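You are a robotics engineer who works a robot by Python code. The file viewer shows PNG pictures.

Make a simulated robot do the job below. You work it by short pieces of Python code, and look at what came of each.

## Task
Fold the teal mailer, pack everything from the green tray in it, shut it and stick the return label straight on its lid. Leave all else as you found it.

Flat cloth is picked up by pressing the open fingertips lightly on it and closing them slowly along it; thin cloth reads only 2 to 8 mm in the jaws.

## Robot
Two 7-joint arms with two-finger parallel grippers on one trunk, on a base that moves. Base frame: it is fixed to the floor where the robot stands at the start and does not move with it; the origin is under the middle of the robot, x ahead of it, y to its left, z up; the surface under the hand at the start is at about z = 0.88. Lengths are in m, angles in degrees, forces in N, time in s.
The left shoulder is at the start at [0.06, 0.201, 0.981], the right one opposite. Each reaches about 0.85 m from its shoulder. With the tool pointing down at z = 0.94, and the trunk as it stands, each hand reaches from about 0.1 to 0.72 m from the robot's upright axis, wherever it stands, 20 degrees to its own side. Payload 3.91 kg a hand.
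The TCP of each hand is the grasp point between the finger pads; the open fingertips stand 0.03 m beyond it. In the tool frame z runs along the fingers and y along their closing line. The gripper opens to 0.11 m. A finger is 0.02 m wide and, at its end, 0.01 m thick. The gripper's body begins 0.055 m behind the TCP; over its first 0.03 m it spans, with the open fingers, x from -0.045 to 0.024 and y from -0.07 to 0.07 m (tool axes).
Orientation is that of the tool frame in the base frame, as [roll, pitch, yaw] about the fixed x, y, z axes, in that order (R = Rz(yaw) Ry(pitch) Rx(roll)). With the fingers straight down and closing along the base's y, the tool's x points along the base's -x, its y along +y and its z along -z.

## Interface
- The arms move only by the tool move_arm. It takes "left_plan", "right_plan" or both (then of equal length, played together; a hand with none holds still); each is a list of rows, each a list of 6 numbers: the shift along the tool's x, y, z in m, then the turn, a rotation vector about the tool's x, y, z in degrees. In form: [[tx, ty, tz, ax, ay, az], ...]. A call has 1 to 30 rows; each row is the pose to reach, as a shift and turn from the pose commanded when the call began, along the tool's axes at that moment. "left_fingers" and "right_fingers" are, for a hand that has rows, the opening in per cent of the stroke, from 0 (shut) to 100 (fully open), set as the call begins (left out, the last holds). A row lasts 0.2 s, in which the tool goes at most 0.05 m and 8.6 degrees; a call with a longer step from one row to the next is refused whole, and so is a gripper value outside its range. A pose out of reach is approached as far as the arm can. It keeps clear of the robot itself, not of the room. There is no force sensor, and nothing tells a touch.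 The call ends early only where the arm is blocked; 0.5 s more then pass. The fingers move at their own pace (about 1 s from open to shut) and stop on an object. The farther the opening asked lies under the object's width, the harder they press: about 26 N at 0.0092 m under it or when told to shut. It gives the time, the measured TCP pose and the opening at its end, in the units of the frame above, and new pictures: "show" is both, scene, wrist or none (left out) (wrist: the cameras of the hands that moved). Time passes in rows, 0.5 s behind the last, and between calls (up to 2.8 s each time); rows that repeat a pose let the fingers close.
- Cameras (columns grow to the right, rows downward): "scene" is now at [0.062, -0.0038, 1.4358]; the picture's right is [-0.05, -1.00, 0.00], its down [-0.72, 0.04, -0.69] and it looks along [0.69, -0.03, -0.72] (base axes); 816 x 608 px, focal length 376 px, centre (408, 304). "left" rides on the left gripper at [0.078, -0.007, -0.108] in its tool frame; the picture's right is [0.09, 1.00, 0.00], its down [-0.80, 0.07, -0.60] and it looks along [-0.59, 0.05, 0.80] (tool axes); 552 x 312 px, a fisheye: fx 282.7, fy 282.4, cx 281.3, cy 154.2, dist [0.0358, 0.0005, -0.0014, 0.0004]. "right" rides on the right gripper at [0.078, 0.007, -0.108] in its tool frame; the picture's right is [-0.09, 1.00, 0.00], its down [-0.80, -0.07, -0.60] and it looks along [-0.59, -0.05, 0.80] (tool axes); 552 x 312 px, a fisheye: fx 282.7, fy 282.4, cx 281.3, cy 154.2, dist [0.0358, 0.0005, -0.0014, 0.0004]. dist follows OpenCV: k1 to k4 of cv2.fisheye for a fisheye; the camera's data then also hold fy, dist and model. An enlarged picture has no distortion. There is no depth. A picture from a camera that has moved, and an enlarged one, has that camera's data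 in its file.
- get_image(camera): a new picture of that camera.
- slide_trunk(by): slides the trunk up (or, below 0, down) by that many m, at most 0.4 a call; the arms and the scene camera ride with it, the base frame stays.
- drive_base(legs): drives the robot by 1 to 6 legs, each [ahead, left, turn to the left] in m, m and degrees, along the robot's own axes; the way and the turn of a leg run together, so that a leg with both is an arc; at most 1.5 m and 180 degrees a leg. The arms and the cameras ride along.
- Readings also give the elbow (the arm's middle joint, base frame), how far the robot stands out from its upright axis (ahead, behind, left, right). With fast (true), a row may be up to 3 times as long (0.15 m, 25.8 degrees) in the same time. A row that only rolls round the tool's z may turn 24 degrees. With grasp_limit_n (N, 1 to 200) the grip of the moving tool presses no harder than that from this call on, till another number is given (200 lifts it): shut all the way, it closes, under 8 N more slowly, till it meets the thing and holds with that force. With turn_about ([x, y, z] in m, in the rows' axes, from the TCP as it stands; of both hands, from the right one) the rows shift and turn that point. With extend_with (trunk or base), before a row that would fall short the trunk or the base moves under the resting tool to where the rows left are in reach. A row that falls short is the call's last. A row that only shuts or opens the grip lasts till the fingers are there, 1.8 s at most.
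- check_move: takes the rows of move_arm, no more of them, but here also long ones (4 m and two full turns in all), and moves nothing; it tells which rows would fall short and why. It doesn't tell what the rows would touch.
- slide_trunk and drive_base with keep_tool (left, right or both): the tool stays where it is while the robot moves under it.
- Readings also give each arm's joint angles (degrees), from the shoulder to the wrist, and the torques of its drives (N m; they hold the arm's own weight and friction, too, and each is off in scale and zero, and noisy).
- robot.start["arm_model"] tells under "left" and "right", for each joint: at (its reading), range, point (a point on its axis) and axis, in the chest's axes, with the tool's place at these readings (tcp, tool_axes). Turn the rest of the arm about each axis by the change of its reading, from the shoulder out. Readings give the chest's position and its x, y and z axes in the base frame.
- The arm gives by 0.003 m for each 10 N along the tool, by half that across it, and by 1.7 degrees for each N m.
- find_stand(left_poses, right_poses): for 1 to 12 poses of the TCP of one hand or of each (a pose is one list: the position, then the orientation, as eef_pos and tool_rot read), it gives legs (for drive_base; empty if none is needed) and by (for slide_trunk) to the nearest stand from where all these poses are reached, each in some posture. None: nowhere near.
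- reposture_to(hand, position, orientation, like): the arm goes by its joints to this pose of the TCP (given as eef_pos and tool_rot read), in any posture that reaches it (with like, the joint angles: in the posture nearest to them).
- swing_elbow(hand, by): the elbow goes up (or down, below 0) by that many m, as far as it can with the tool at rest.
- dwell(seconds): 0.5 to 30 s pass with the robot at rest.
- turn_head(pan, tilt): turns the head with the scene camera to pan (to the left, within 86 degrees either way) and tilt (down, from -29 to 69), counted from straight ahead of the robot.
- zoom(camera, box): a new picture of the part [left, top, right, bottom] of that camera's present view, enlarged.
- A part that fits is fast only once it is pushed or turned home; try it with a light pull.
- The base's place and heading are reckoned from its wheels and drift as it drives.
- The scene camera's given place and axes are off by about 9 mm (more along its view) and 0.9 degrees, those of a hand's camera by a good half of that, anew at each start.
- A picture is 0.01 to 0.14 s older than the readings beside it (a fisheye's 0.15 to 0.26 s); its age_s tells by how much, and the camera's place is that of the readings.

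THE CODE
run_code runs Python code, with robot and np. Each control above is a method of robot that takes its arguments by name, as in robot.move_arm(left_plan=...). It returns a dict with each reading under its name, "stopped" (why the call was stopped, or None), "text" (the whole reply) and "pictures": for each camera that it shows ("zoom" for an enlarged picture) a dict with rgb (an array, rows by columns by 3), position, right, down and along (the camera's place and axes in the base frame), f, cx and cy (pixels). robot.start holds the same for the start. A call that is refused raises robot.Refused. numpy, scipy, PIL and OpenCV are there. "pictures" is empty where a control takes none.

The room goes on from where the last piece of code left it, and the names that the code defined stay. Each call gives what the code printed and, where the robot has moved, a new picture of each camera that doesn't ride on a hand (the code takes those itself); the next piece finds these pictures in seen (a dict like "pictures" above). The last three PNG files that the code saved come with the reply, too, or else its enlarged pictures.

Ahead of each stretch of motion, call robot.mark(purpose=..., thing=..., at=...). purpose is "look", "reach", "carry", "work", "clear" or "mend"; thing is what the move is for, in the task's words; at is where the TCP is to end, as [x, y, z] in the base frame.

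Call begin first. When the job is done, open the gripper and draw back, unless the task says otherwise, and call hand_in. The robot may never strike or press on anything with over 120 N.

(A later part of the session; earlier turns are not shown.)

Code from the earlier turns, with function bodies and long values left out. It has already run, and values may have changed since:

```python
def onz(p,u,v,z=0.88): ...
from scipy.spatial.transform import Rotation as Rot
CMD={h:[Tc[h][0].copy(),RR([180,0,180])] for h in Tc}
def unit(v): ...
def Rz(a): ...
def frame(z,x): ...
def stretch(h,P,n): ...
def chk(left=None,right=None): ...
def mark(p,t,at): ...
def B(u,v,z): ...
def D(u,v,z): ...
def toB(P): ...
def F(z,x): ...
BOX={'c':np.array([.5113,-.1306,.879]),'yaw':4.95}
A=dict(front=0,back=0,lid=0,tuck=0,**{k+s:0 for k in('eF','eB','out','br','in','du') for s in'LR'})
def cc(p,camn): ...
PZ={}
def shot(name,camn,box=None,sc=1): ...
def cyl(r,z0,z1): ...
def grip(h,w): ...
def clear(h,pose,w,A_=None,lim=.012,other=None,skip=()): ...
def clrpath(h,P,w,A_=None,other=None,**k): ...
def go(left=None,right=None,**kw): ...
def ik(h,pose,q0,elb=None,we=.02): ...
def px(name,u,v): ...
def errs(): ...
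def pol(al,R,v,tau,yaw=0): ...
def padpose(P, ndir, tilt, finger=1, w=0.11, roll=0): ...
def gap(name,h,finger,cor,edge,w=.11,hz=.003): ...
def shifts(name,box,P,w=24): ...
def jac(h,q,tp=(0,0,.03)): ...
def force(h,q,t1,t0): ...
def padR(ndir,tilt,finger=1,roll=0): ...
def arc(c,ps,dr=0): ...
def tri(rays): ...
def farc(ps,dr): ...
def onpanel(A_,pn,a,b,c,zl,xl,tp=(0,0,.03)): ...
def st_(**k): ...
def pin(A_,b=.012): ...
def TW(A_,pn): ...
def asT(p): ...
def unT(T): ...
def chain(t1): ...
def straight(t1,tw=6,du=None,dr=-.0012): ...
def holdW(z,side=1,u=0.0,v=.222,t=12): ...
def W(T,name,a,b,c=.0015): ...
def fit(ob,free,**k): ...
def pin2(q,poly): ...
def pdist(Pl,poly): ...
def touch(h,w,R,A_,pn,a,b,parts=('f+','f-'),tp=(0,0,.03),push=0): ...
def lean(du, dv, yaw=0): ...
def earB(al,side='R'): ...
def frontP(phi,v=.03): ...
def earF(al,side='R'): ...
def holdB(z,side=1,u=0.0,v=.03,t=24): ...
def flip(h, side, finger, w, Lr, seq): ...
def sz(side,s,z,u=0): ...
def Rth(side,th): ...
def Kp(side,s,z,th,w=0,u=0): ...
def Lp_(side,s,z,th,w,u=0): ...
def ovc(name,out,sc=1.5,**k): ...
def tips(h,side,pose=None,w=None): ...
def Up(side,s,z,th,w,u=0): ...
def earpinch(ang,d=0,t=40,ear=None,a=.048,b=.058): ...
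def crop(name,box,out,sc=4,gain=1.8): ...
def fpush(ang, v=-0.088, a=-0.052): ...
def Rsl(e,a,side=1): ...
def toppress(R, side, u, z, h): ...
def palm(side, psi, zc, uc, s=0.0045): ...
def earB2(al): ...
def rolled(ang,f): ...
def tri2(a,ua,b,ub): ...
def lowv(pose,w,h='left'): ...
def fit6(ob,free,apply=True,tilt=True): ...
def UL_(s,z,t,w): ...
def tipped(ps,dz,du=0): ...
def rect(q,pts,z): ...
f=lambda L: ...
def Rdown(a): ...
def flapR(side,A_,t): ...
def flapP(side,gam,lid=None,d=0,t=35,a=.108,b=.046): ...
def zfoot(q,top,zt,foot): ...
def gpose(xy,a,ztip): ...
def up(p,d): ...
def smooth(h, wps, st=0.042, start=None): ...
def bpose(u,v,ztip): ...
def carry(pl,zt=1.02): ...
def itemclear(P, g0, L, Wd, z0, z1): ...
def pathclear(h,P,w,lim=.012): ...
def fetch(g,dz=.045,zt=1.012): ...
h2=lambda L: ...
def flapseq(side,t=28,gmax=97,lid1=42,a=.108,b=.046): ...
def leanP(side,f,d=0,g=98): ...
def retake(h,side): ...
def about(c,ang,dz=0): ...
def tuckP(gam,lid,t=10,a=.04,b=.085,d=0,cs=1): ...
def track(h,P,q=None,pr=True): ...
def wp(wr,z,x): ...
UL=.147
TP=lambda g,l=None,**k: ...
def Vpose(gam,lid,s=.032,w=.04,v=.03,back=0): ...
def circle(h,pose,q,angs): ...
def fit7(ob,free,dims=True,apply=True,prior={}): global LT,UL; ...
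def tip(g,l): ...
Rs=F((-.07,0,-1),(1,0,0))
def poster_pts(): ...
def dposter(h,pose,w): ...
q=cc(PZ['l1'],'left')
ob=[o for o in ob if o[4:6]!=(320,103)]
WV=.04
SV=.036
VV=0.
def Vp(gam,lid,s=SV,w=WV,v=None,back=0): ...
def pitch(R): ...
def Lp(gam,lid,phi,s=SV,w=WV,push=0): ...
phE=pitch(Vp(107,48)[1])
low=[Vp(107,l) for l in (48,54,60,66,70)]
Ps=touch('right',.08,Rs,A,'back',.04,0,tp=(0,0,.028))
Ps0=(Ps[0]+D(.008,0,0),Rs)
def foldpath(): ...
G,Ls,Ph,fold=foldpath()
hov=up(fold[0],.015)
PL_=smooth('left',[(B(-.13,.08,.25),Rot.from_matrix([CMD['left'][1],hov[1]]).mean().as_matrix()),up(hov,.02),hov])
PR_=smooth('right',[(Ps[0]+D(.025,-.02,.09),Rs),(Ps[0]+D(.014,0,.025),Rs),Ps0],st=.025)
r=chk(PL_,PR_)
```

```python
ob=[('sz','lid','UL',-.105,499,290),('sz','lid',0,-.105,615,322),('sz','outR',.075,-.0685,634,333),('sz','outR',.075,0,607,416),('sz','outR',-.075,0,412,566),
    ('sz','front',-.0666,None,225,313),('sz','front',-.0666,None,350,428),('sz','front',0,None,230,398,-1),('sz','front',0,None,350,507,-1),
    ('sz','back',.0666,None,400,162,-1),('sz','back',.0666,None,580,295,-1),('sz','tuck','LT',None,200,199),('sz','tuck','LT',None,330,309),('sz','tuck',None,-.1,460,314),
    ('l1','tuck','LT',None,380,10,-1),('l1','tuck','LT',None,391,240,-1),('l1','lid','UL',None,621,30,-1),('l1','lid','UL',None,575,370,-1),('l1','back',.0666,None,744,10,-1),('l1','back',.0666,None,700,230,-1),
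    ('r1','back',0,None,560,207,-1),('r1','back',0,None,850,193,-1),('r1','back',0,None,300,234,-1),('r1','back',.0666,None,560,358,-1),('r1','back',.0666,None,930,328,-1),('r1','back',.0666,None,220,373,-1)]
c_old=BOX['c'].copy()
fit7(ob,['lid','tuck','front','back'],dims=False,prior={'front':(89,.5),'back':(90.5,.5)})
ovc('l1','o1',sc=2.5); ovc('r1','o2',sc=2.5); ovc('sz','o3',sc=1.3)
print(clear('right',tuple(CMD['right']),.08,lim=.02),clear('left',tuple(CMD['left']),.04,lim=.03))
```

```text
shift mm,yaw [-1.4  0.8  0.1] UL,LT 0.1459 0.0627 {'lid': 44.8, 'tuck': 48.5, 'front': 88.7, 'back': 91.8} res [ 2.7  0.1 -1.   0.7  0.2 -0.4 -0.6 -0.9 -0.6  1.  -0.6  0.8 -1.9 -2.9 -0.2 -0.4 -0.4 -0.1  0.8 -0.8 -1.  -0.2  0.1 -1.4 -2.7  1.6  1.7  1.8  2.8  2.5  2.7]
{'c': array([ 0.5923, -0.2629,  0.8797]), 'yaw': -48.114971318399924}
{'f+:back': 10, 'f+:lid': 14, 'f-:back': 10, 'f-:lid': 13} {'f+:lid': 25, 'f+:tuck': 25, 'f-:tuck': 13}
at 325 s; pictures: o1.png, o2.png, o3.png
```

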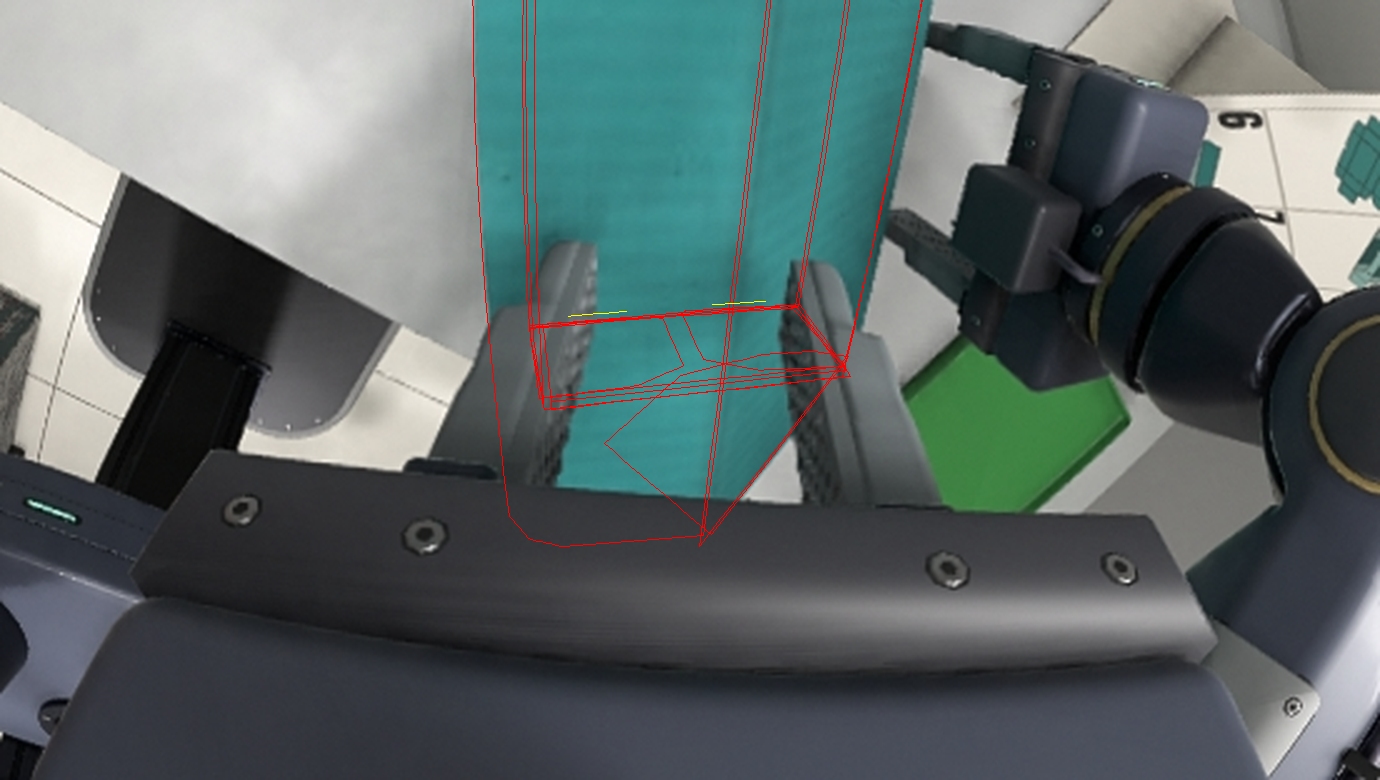

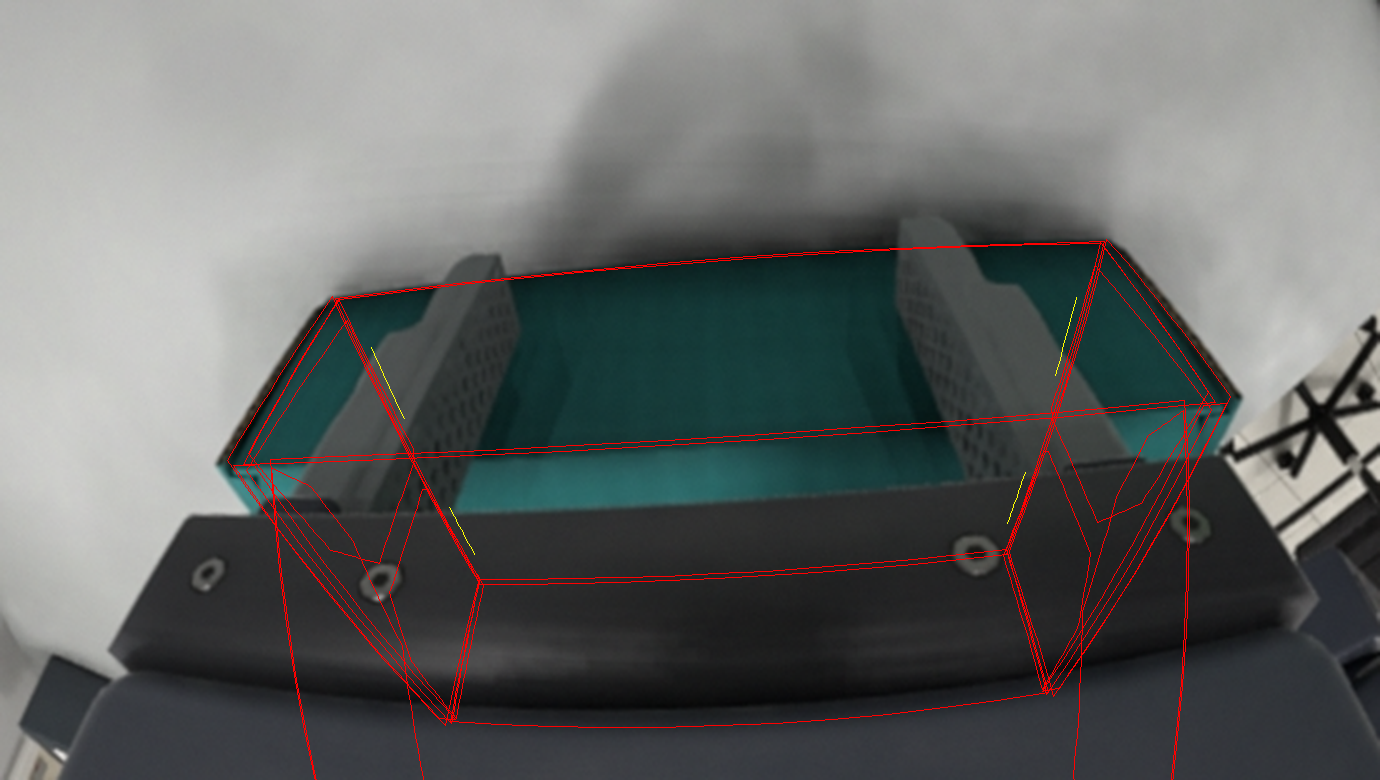

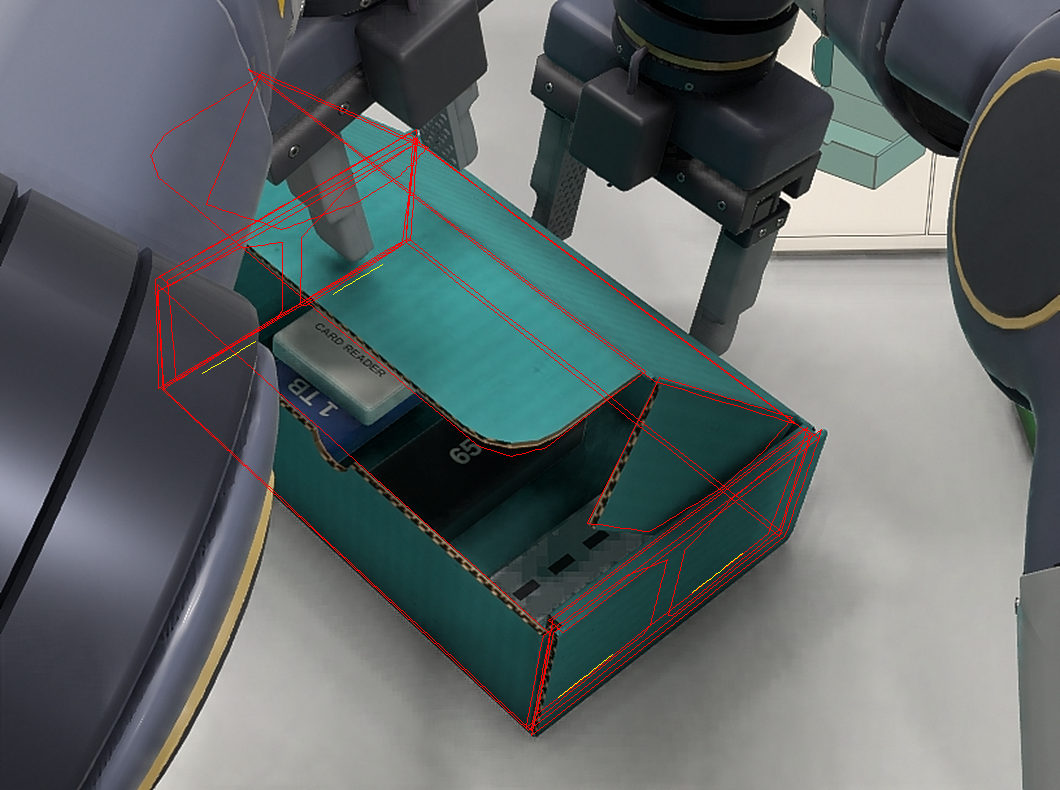

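```python
Ps=touch('right',.08,Rs,A,'back',.04,0,tp=(0,0,.028))
G,Ls,Ph,fold=foldpath()
PL_=[up(fold[0],.006),up(fold[0],.001)]+fold[1:]+[Vp(107,52)]
PR_=[(Ps[0]+D(.003,0,0),Rs)]+[Ps]*(len(PL_)-1)
r=chk(PL_,PR_); assert 'every row is in reach' in r['text']
mark('work','tuck flap of the mailer',PL_[-1][0])
go(PL_,PR_)
A['tuck']=107; A['lid']=52
errs()
shot('l1','left',sc=2); ovc('l1','o1',sc=2.5); shot('sz','scene',box=[390,260,540,390]); ovc('sz','o3',sc=1.3)
```

```text
every row is in reach
left pos [ 0.5589 -0.223   1.036 ] err mm [ 0.   2.6 -0.4] rot err [ 0.7  0.5 -0.2] w 0.041 q [-55.9, 60.0, -50.3, 70.7, -138.2, -56.3, 40.7]
right pos [ 0.6523 -0.3296  0.9502] err mm [ 1.6 -1.6  0.7] rot err [-0.  -0.1 -0.2] w 0.0801 q [-4.6, 60.4, -9.2, 46.8, -9.4, 75.4, -123.8]
left cam err [ 1.1  3.6 -1. ] torq [-5.98, -13.81, -0.66, -5.75, 0.78, 0.5, 0.08]
right cam err [ 0.1 -0.4  1.8] torq [-7.99, -19.08, 2.38, -5.81, 0.76, 0.52, -0.22]
at 328 s; pictures: scene, o1.png, sz.png, o3.png
```

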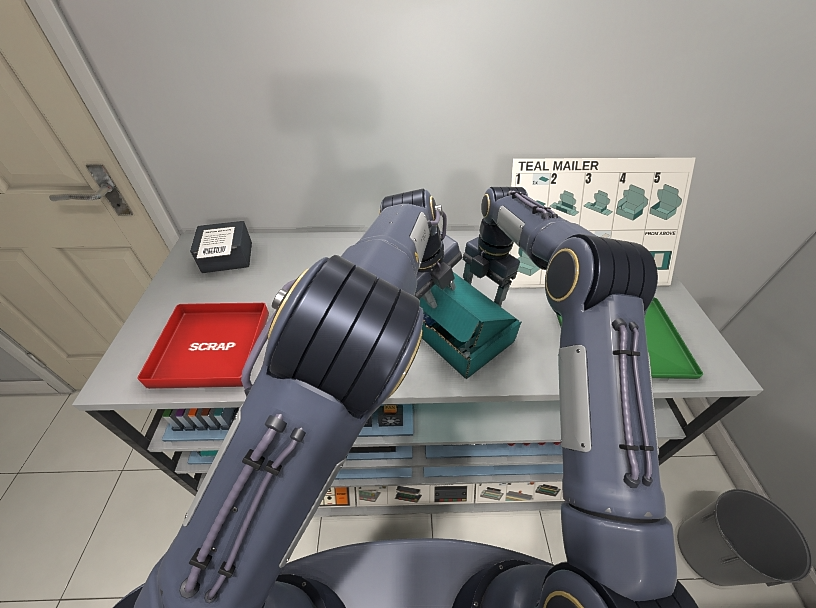

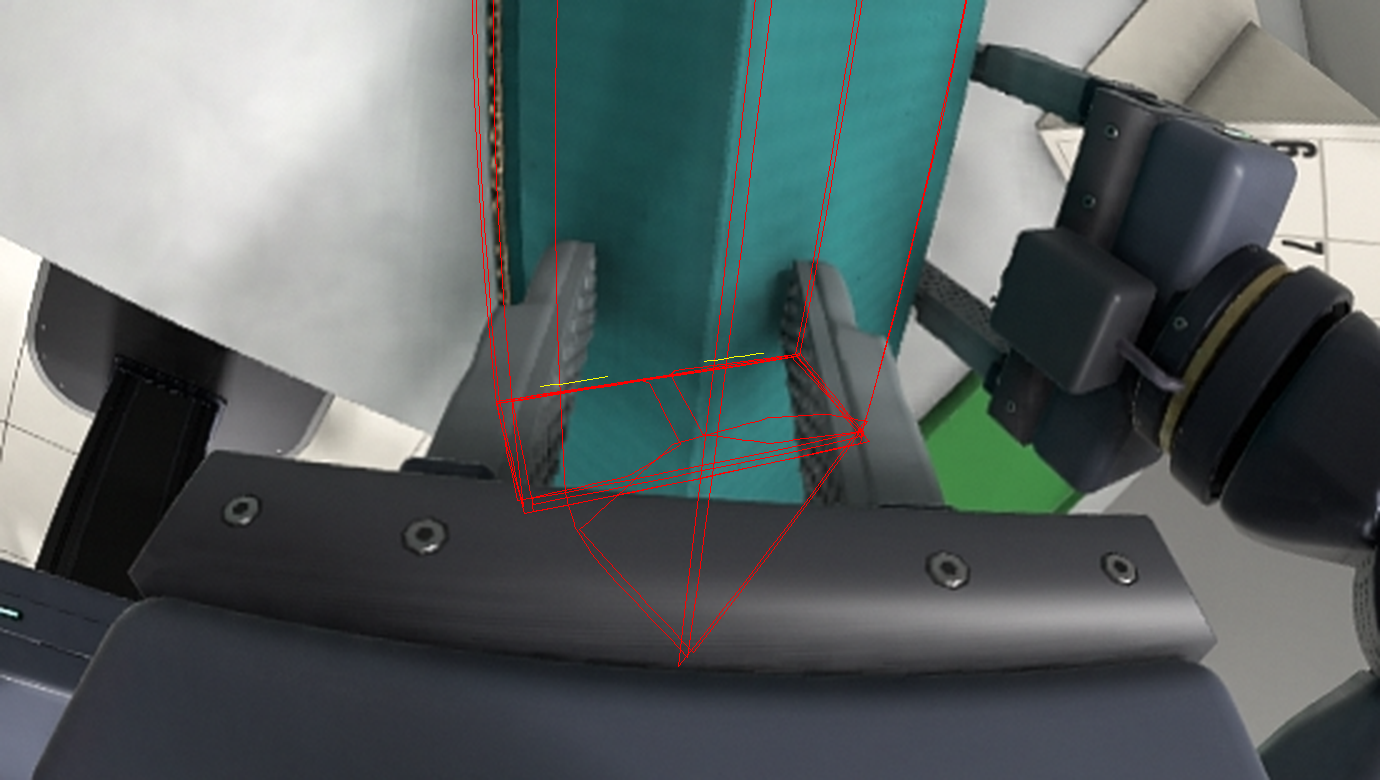

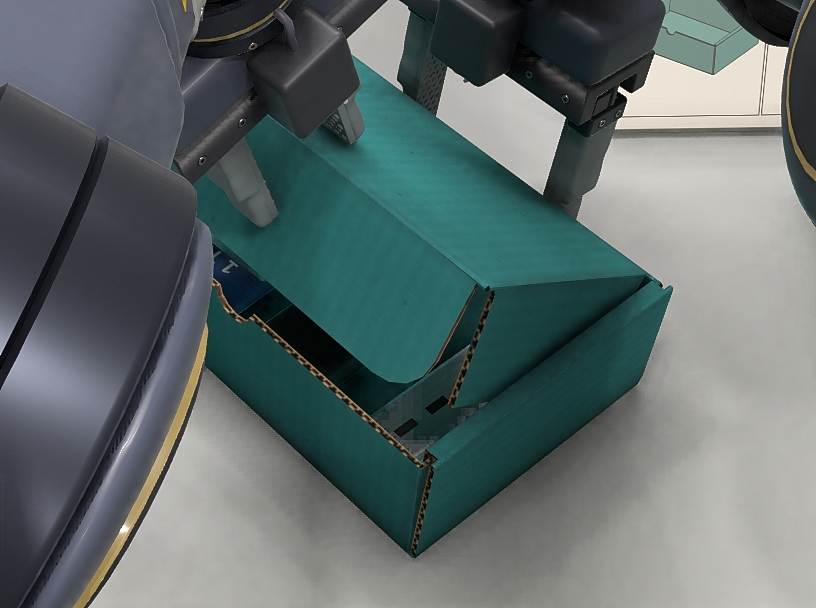

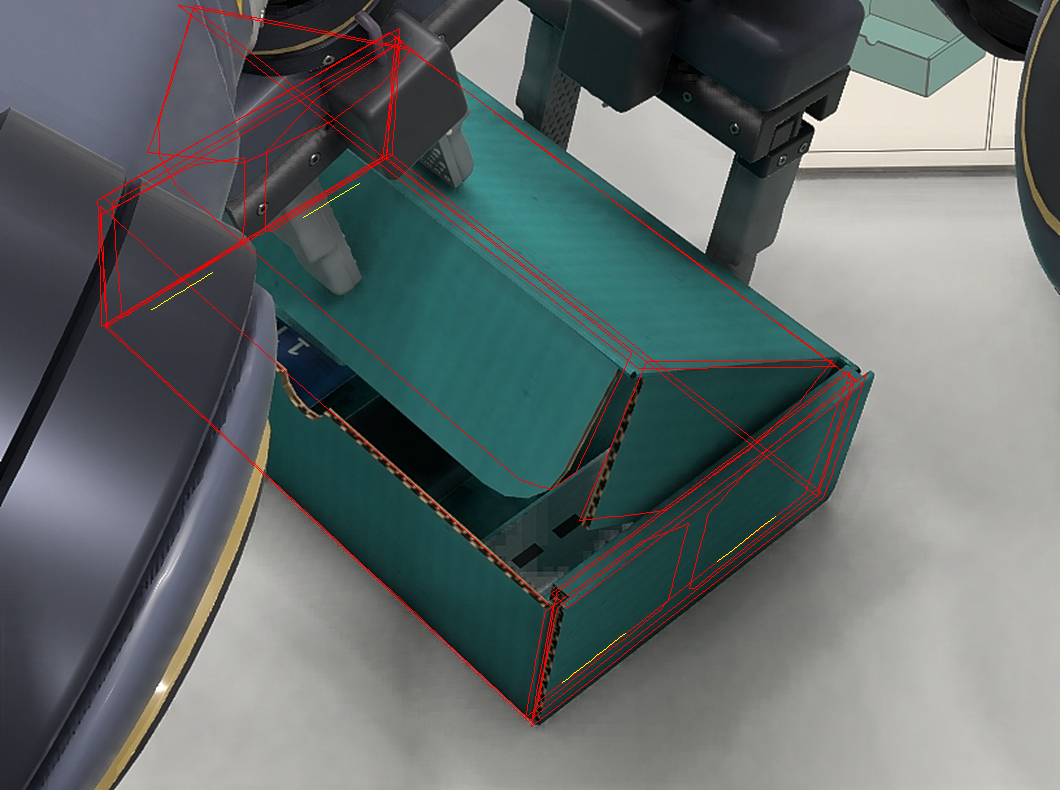

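```python
ob=[('sz','lid','UL',-.105,487,288),('sz','lid',0,-.105,653,276),('sz','outR',.075,-.0685,672,288),('sz','outR',.075,0,638,382),('sz','outR',-.075,0,414,556),
    ('sz','front',-.0666,None,262,324),('sz','front',-.0666,None,400,445),('sz','front',0,None,230,389,-1),('sz','front',0,None,350,498,-1),
    ('sz','back',.0666,None,380,74,-1),('sz','back',.0666,None,610,245,-1),('sz','tuck','LT',None,230,251,-1),('sz','tuck','LT',None,360,362,-1),('sz','tuck',None,-.1,450,333),('sz','lid','UL',None,350,183),
    ('l1','tuck','LT',None,415,10,-1),('l1','tuck','LT',None,420,215,-1),('l1','lid','UL',None,593,30,-1),('l1','lid','UL',None,556,370,-1),('l1','back',.0666,None,789,10,-1),('l1','back',.0666,None,738,200,-1),
    ('l1','front',-.0666,None,395,20),('l1','front',-.0666,None,402,225)]
c_old=BOX['c'].copy(); A_old=dict(A); yaw_old=BOX['yaw']
fit7(ob,['lid','tuck','front','back'],dims=False,prior={'front':(89,.5),'back':(90,.4)})
print(tip(A['tuck'],A['lid']),[tuple(tip(A['tuck'],l)) for l in (60,62,64)])
Pm=Vp(A['tuck'],A['lid']); print('model V now - cmd, mm (box)',np.round(Rz(-BOX['yaw'])@(Pm[0]-CMD['left'][0])*1000,1),pitch(Pm[1]),pitch(CMD['left'][1]))
Tt=TW(A,'tuck'); Tl=TW(A,'lid'); p,R=CMD['left']
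print('lower tip in tuck',np.round(Tt[:3,:3].T@(p+R@np.array([0,-.02,.03])-Tt[:3,3]),4),'upper tip in lid',np.round(Tl[:3,:3].T@(p+R@np.array([0,.02,.03])-Tl[:3,3]),4))
ovc('l1','o1',sc=2.5); ovc('sz','o3',sc=1.3)
```

```text
shift mm,yaw [ 2.4 -1.8 -0.3] UL,LT 0.1459 0.0627 {'lid': 56.0, 'tuck': 99.7, 'front': 87.6, 'back': 91.0} res [-0.1  1.5 -1.8 -0.3  0.1 -0.6  0.5 -0.2 -0.2  0.4  0.4 -0.4  0.1 -1.1  0.9  0.7  0.4 -0.5 -0.7  0.3  0.3 -0.4  0.8  0.5 -1.9  0.9  0.2  0. ]
{'c': array([ 0.5947, -0.2647,  0.8797]), 'yaw': -48.39674831396726}
[ 1.6 22.6] [(np.float64(0.4), np.float64(12.1)), (np.float64(0.1), np.float64(6.9)), (np.float64(-0.1), np.float64(1.6))]
model V now - cmd, mm (box) [-7.   0.8 -5. ] 61.2185612564544 67.17310742678508
lower tip in tuck [ 0.0288 -0.0009 -0.    ] upper tip in lid [ 0.1186 -0.0007 -0.0048]
at 328 s; pictures: o1.png, o3.png
```

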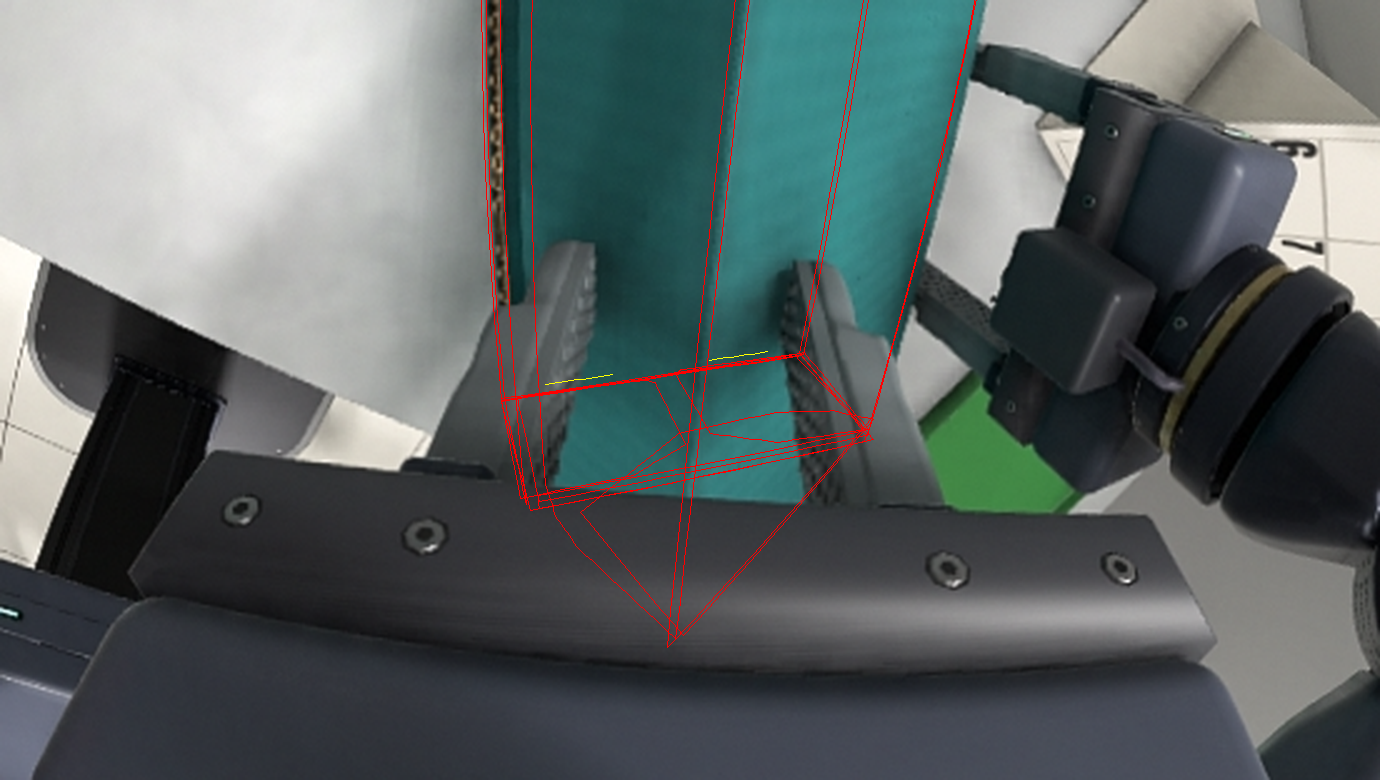

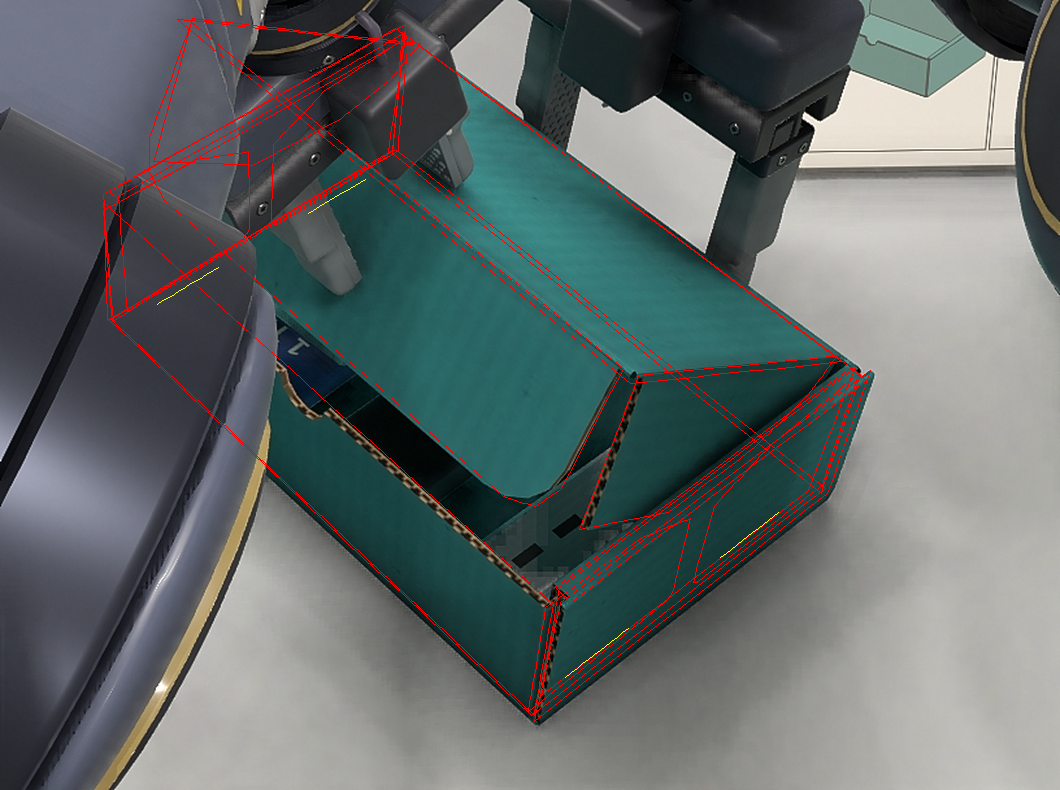

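```python
Tt=TW(A,'tuck'); Tl=TW(A,'lid'); hinge=Tl[:3,3].copy(); l0_=A['lid']
p,R=CMD['left']; cV=(p+Tt[:3,2]*.0045+Tl[:3,2]*.003,R)
PL_=[((p+cV[0])/2,R),about(cV,1),about(cV,3.5),about(cV,6)]
mark('work','lid and tuck flap',PL_[-1][0])
go(left=PL_)
A['tuck']=107; A['lid']=l0_+6
errs()
shot('l1','left',sc=2); ovc('l1','o1',sc=2.5); shot('sz','scene',box=[390,260,540,390]); ovc('sz','o3',sc=1.3)
```

```text
left pos [ 0.5542 -0.2167  1.018 ] err mm [-1.   4.7 -0.6] rot err [ 0.4  0.5 -0.2] w 0.0409 q [-54.8, 56.8, -46.4, 79.5, -132.8, -45.6, 32.5]
right pos [ 0.6523 -0.3296  0.9502] err mm [ 1.6 -1.6  0.7] rot err [-0.1 -0.2 -0.2] w 0.0801 q [-4.7, 60.4, -9.2, 46.9, -9.4, 75.4, -123.8]
left cam err [-1.3  5.   0.3] torq [-5.12, -13.59, -0.19, -6.27, 0.81, 0.66, 0.11]
right cam err [ 0.2 -0.5  1.7] torq [-7.68, -18.92, 2.53, -5.93, 0.78, 0.58, -0.25]
at 329 s; pictures: scene, o1.png, sz.png, o3.png
```

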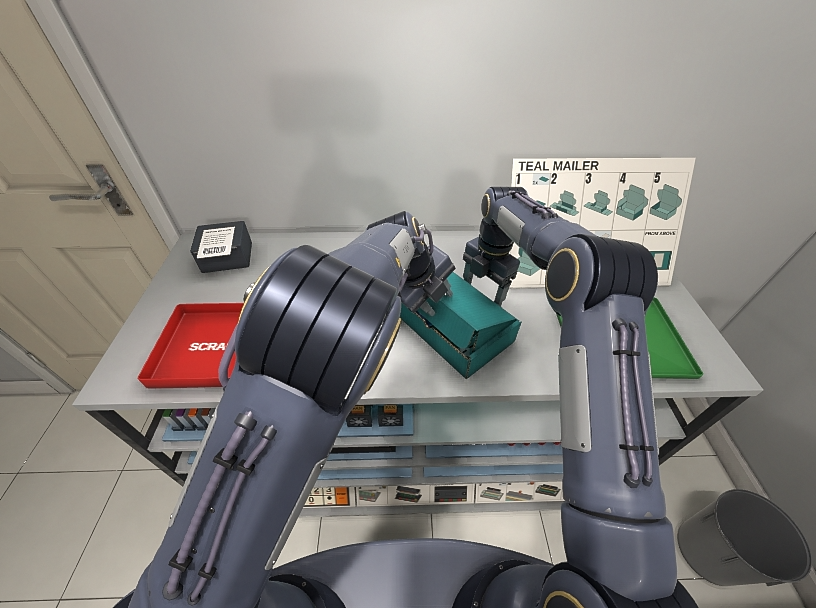

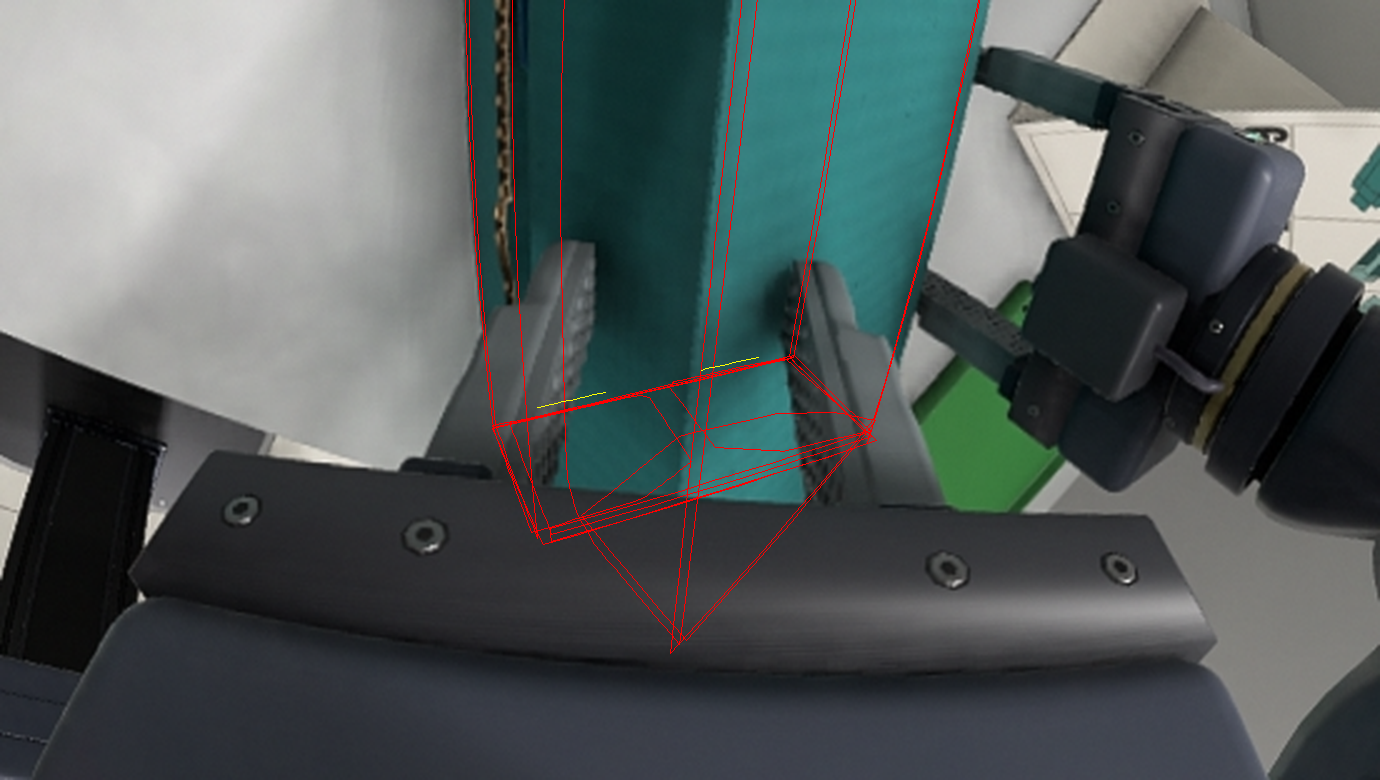

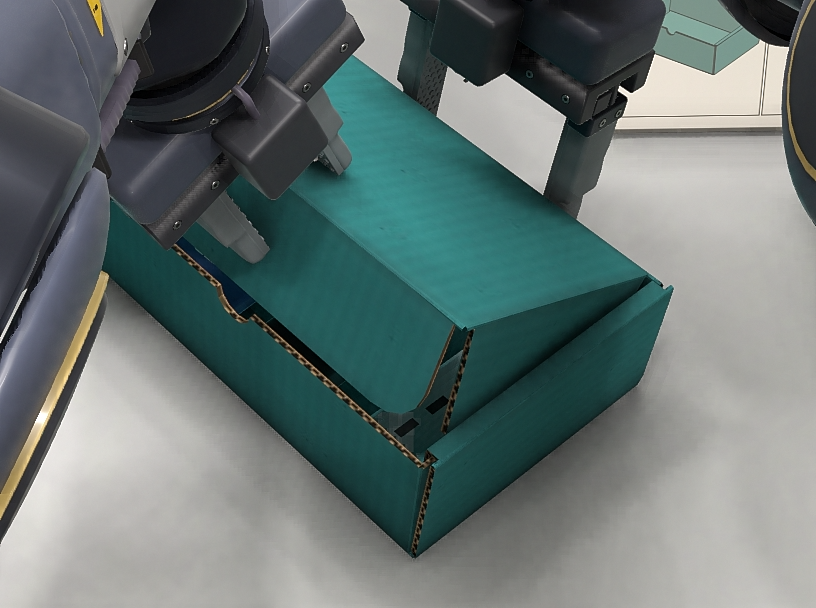

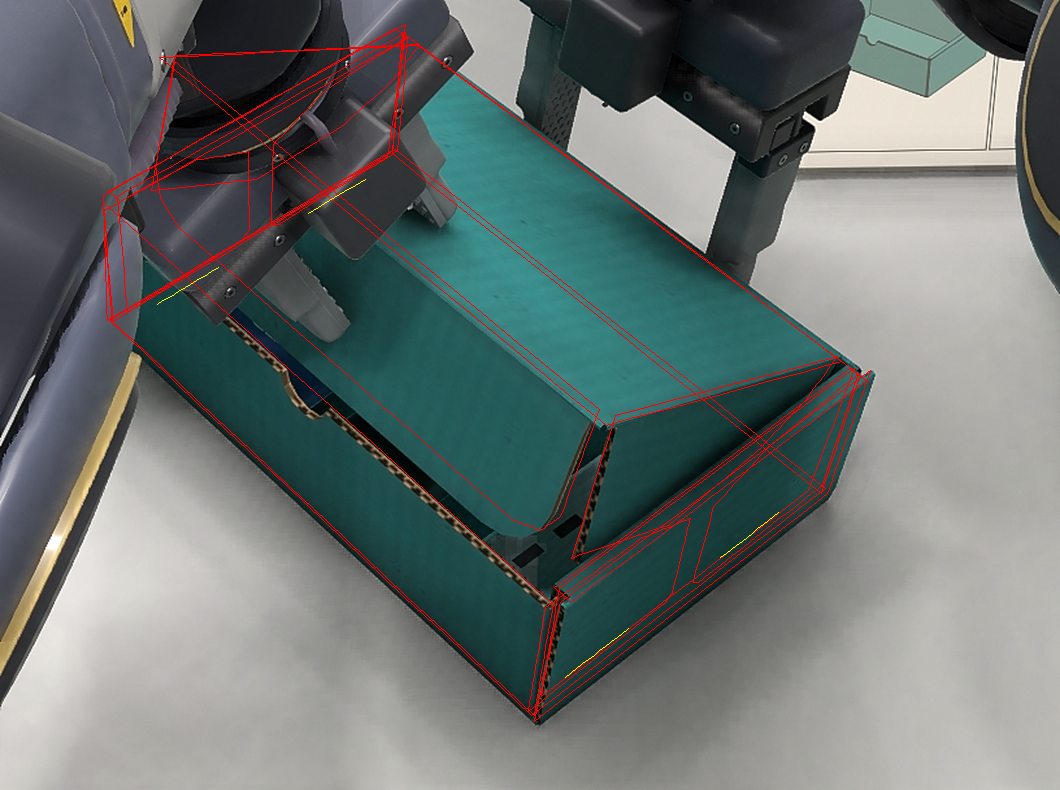

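```python
shot('lz','left',box=[160,0,320,140],sc=2); a=PZ['lz']['rgb']; crop('lz',(0,0,552,552),'o2',sc=2,gain=2.0)
ob=[('sz','lid','UL',-.105,466,328),('sz','lid',0,-.105,653,276),('sz','outR',.075,-.0685,672,288),('sz','outR',-.075,0,414,556),
    ('sz','front',-.0666,None,190,260),('sz','front',-.0666,None,262,324),('sz','front',-.0666,None,400,445),('sz','front',0,None,230,389,-1),('sz','front',0,None,350,498,-1),
    ('sz','back',.0666,None,380,74,-1),('sz','back',.0666,None,610,245,-1),('sz','tuck','LT',None,200,251,-1),('sz','tuck','LT',None,350,385,-1),('sz','tuck',None,-.1,439,365),('sz','lid','UL',None,350,233),
    ('l1','tuck','LT',None,422,10,-1),('l1','tuck','LT',None,423,200,-1),('l1','lid','UL',None,582,30,-1),('l1','lid','UL',None,546,370,-1),('l1','back',.0666,None,791,10,-1),
    ('l1','front',-.0666,None,403,20),('l1','front',-.0666,None,402,130)]
fit7(ob,['lid','tuck','front','back'],dims=False,prior={'front':(88,.5),'back':(90.5,.4)})
print(tip(A['tuck'],A['lid']),[tuple(tip(A['tuck'],l)) for l in (64,66,70)])
Tt=TW(A,'tuck'); Tl=TW(A,'lid'); p,R=CMD['left']
print('lower tip in tuck',np.round(Tt[:3,:3].T@(p+R@np.array([0,-.02,.03])-Tt[:3,3]),4),'upper tip in lid',np.round(Tl[:3,:3].T@(p+R@np.array([0,.02,.03])-Tl[:3,3]),4))
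```

```text
shift mm,yaw [-0.2 -0.3  0.1] UL,LT 0.1459 0.0627 {'lid': 63.4, 'tuck': 102.4, 'front': 87.2, 'back': 90.9} res [-0.2  1.3 -1.5 -0.3  0.4 -0.6  0.4  0.6  0.1  0.  -0.7  0.1 -1.   0.9  0.9 -0.4  0.  -0.1 -1.1 -0.   0.3  1.1  1.6 -1.7 -0.1  0.7]
{'c': array([ 0.5945, -0.265 ,  0.8797]), 'yaw': -48.277035426648844}
[3.4 2.5] [(np.float64(3.4), np.float64(1.0)), (np.float64(3.4), np.float64(-4.1)), (np.float64(4.1), np.float64(-14.4))]
lower tip in tuck [ 0.0285 -0.0004  0.0023] upper tip in lid [ 0.1142 -0.0003 -0.0052]
at 329 s; pictures: lz.png, o2.png
```

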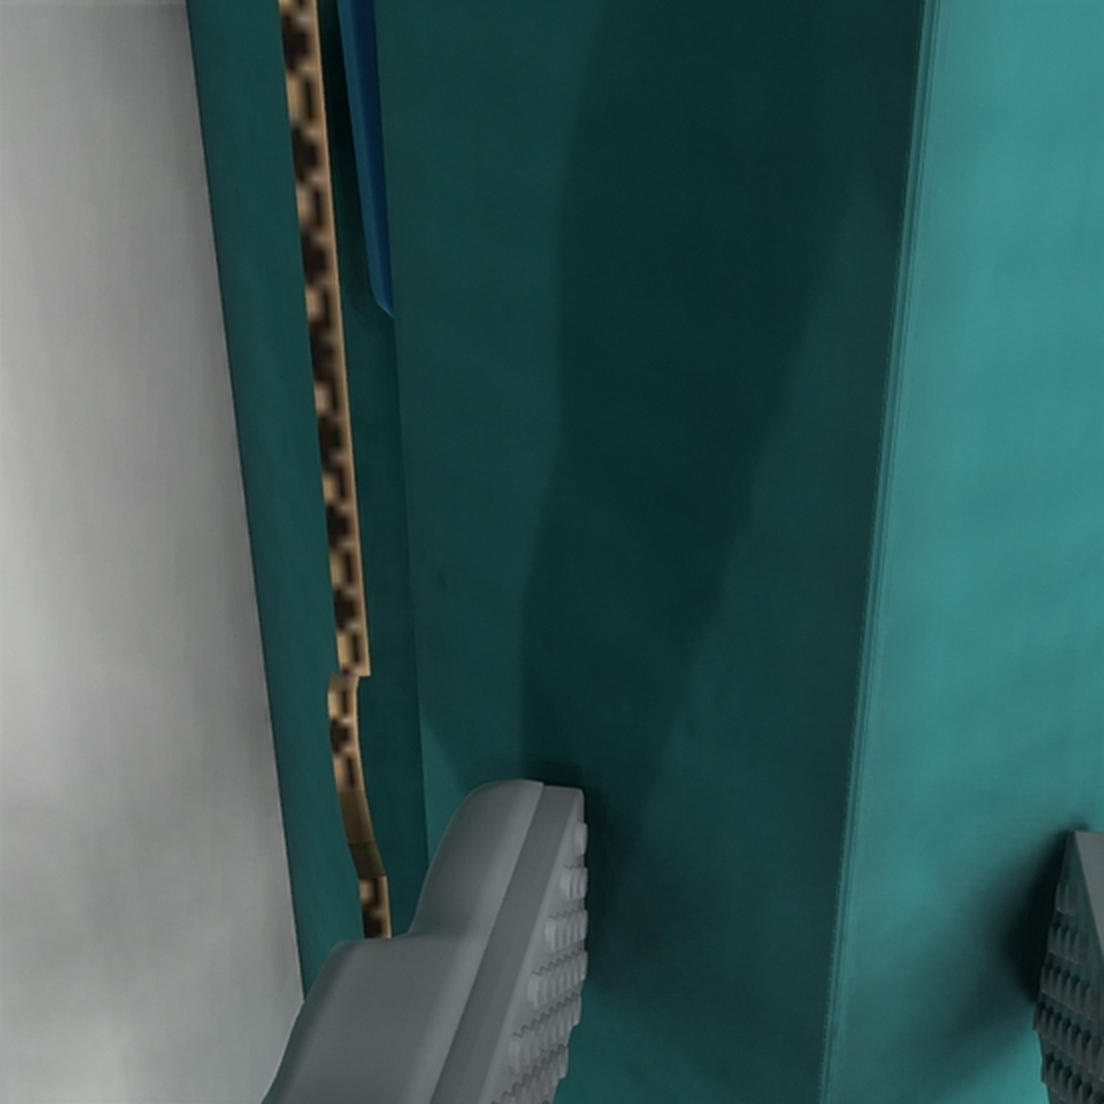

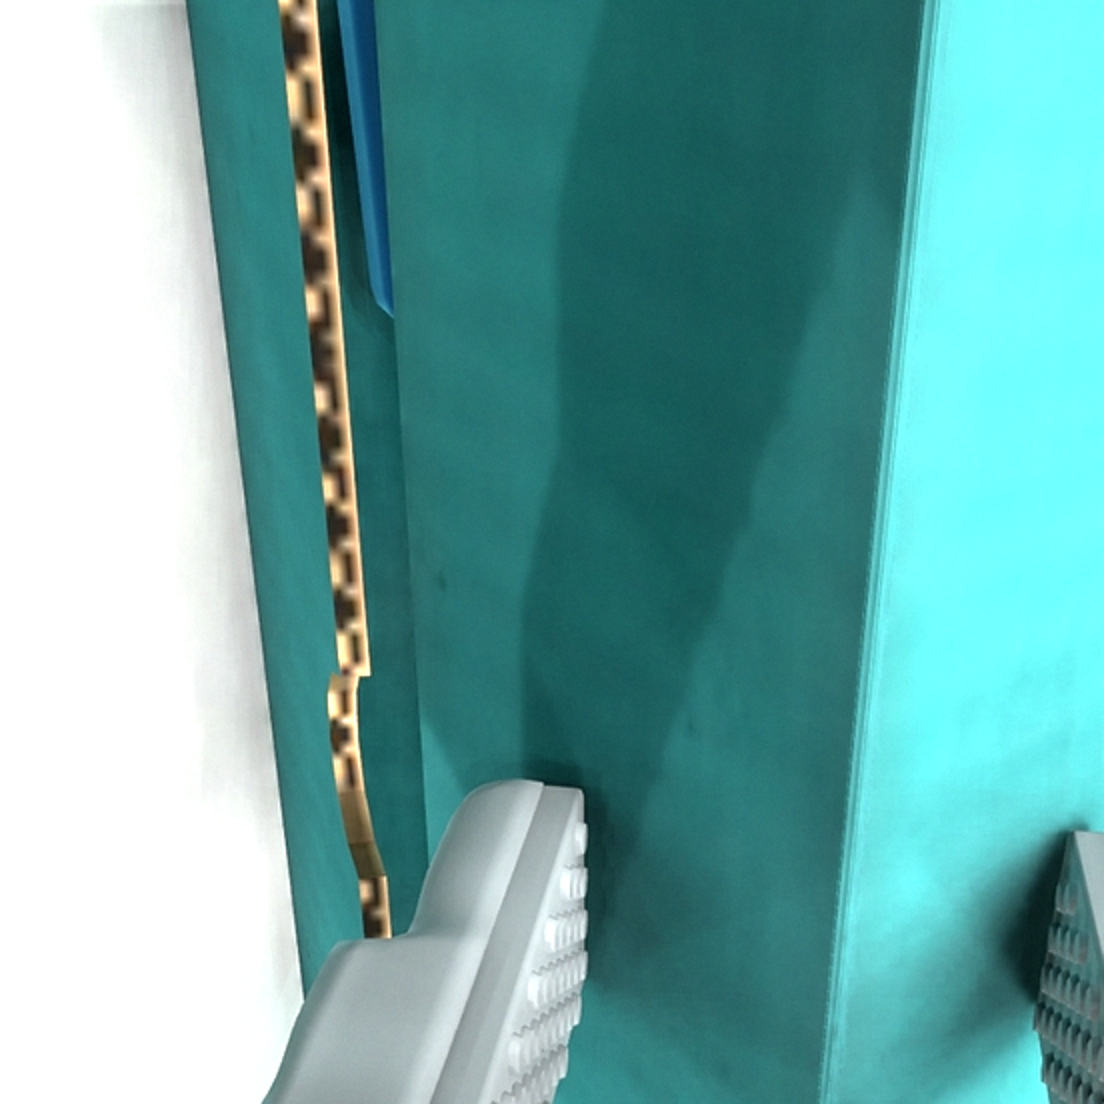

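```python
hinge=Tl[:3,3].copy(); l0_=A['lid']; cV=(p+Tt[:3,2]*.001,R)
PL_=[about(cV,a) for a in (1.5,4,6.5,9)]
print(clear('left',PL_[-1],WV,A_=st_(lid=l0_+9),lim=.015))
mark('work','lid and tuck flap',PL_[-1][0])
go(left=PL_)
A['lid']=l0_+9
errs()
shot('l1','left',sc=2); shot('sz','scene',box=[380,260,540,390]); ovc('sz','o3',sc=1.3)
```

```text
{'f+:lid': 4, 'f-:front': 8, 'f-:tuck': 0}
left pos [ 0.547  -0.2096  0.9944] err mm [-2.5  5.5 -2.5] rot err [ 0.6  0.4 -0.1] w 0.0415 q [-48.9, 51.8, -36.3, 89.7, -122.0, -31.1, 15.7]
right pos [ 0.6526 -0.3294  0.9501] err mm [ 1.9 -1.4  0.6] rot err [-0.1 -0.2 -0.2] w 0.0801 q [-4.7, 60.4, -9.2, 46.9, -9.4, 75.4, -123.8]
left cam err [-0.4  5.3 -1.5] torq [-5.24, -12.98, 0.61, -5.54, 0.56, 0.1, 0.11]
right cam err [ 0.3 -0.4  1.6] torq [-7.71, -19.1, 2.44, -5.78, 0.74, 0.56, -0.23]
at 330 s; pictures: scene, l1.png, sz.png, o3.png
```

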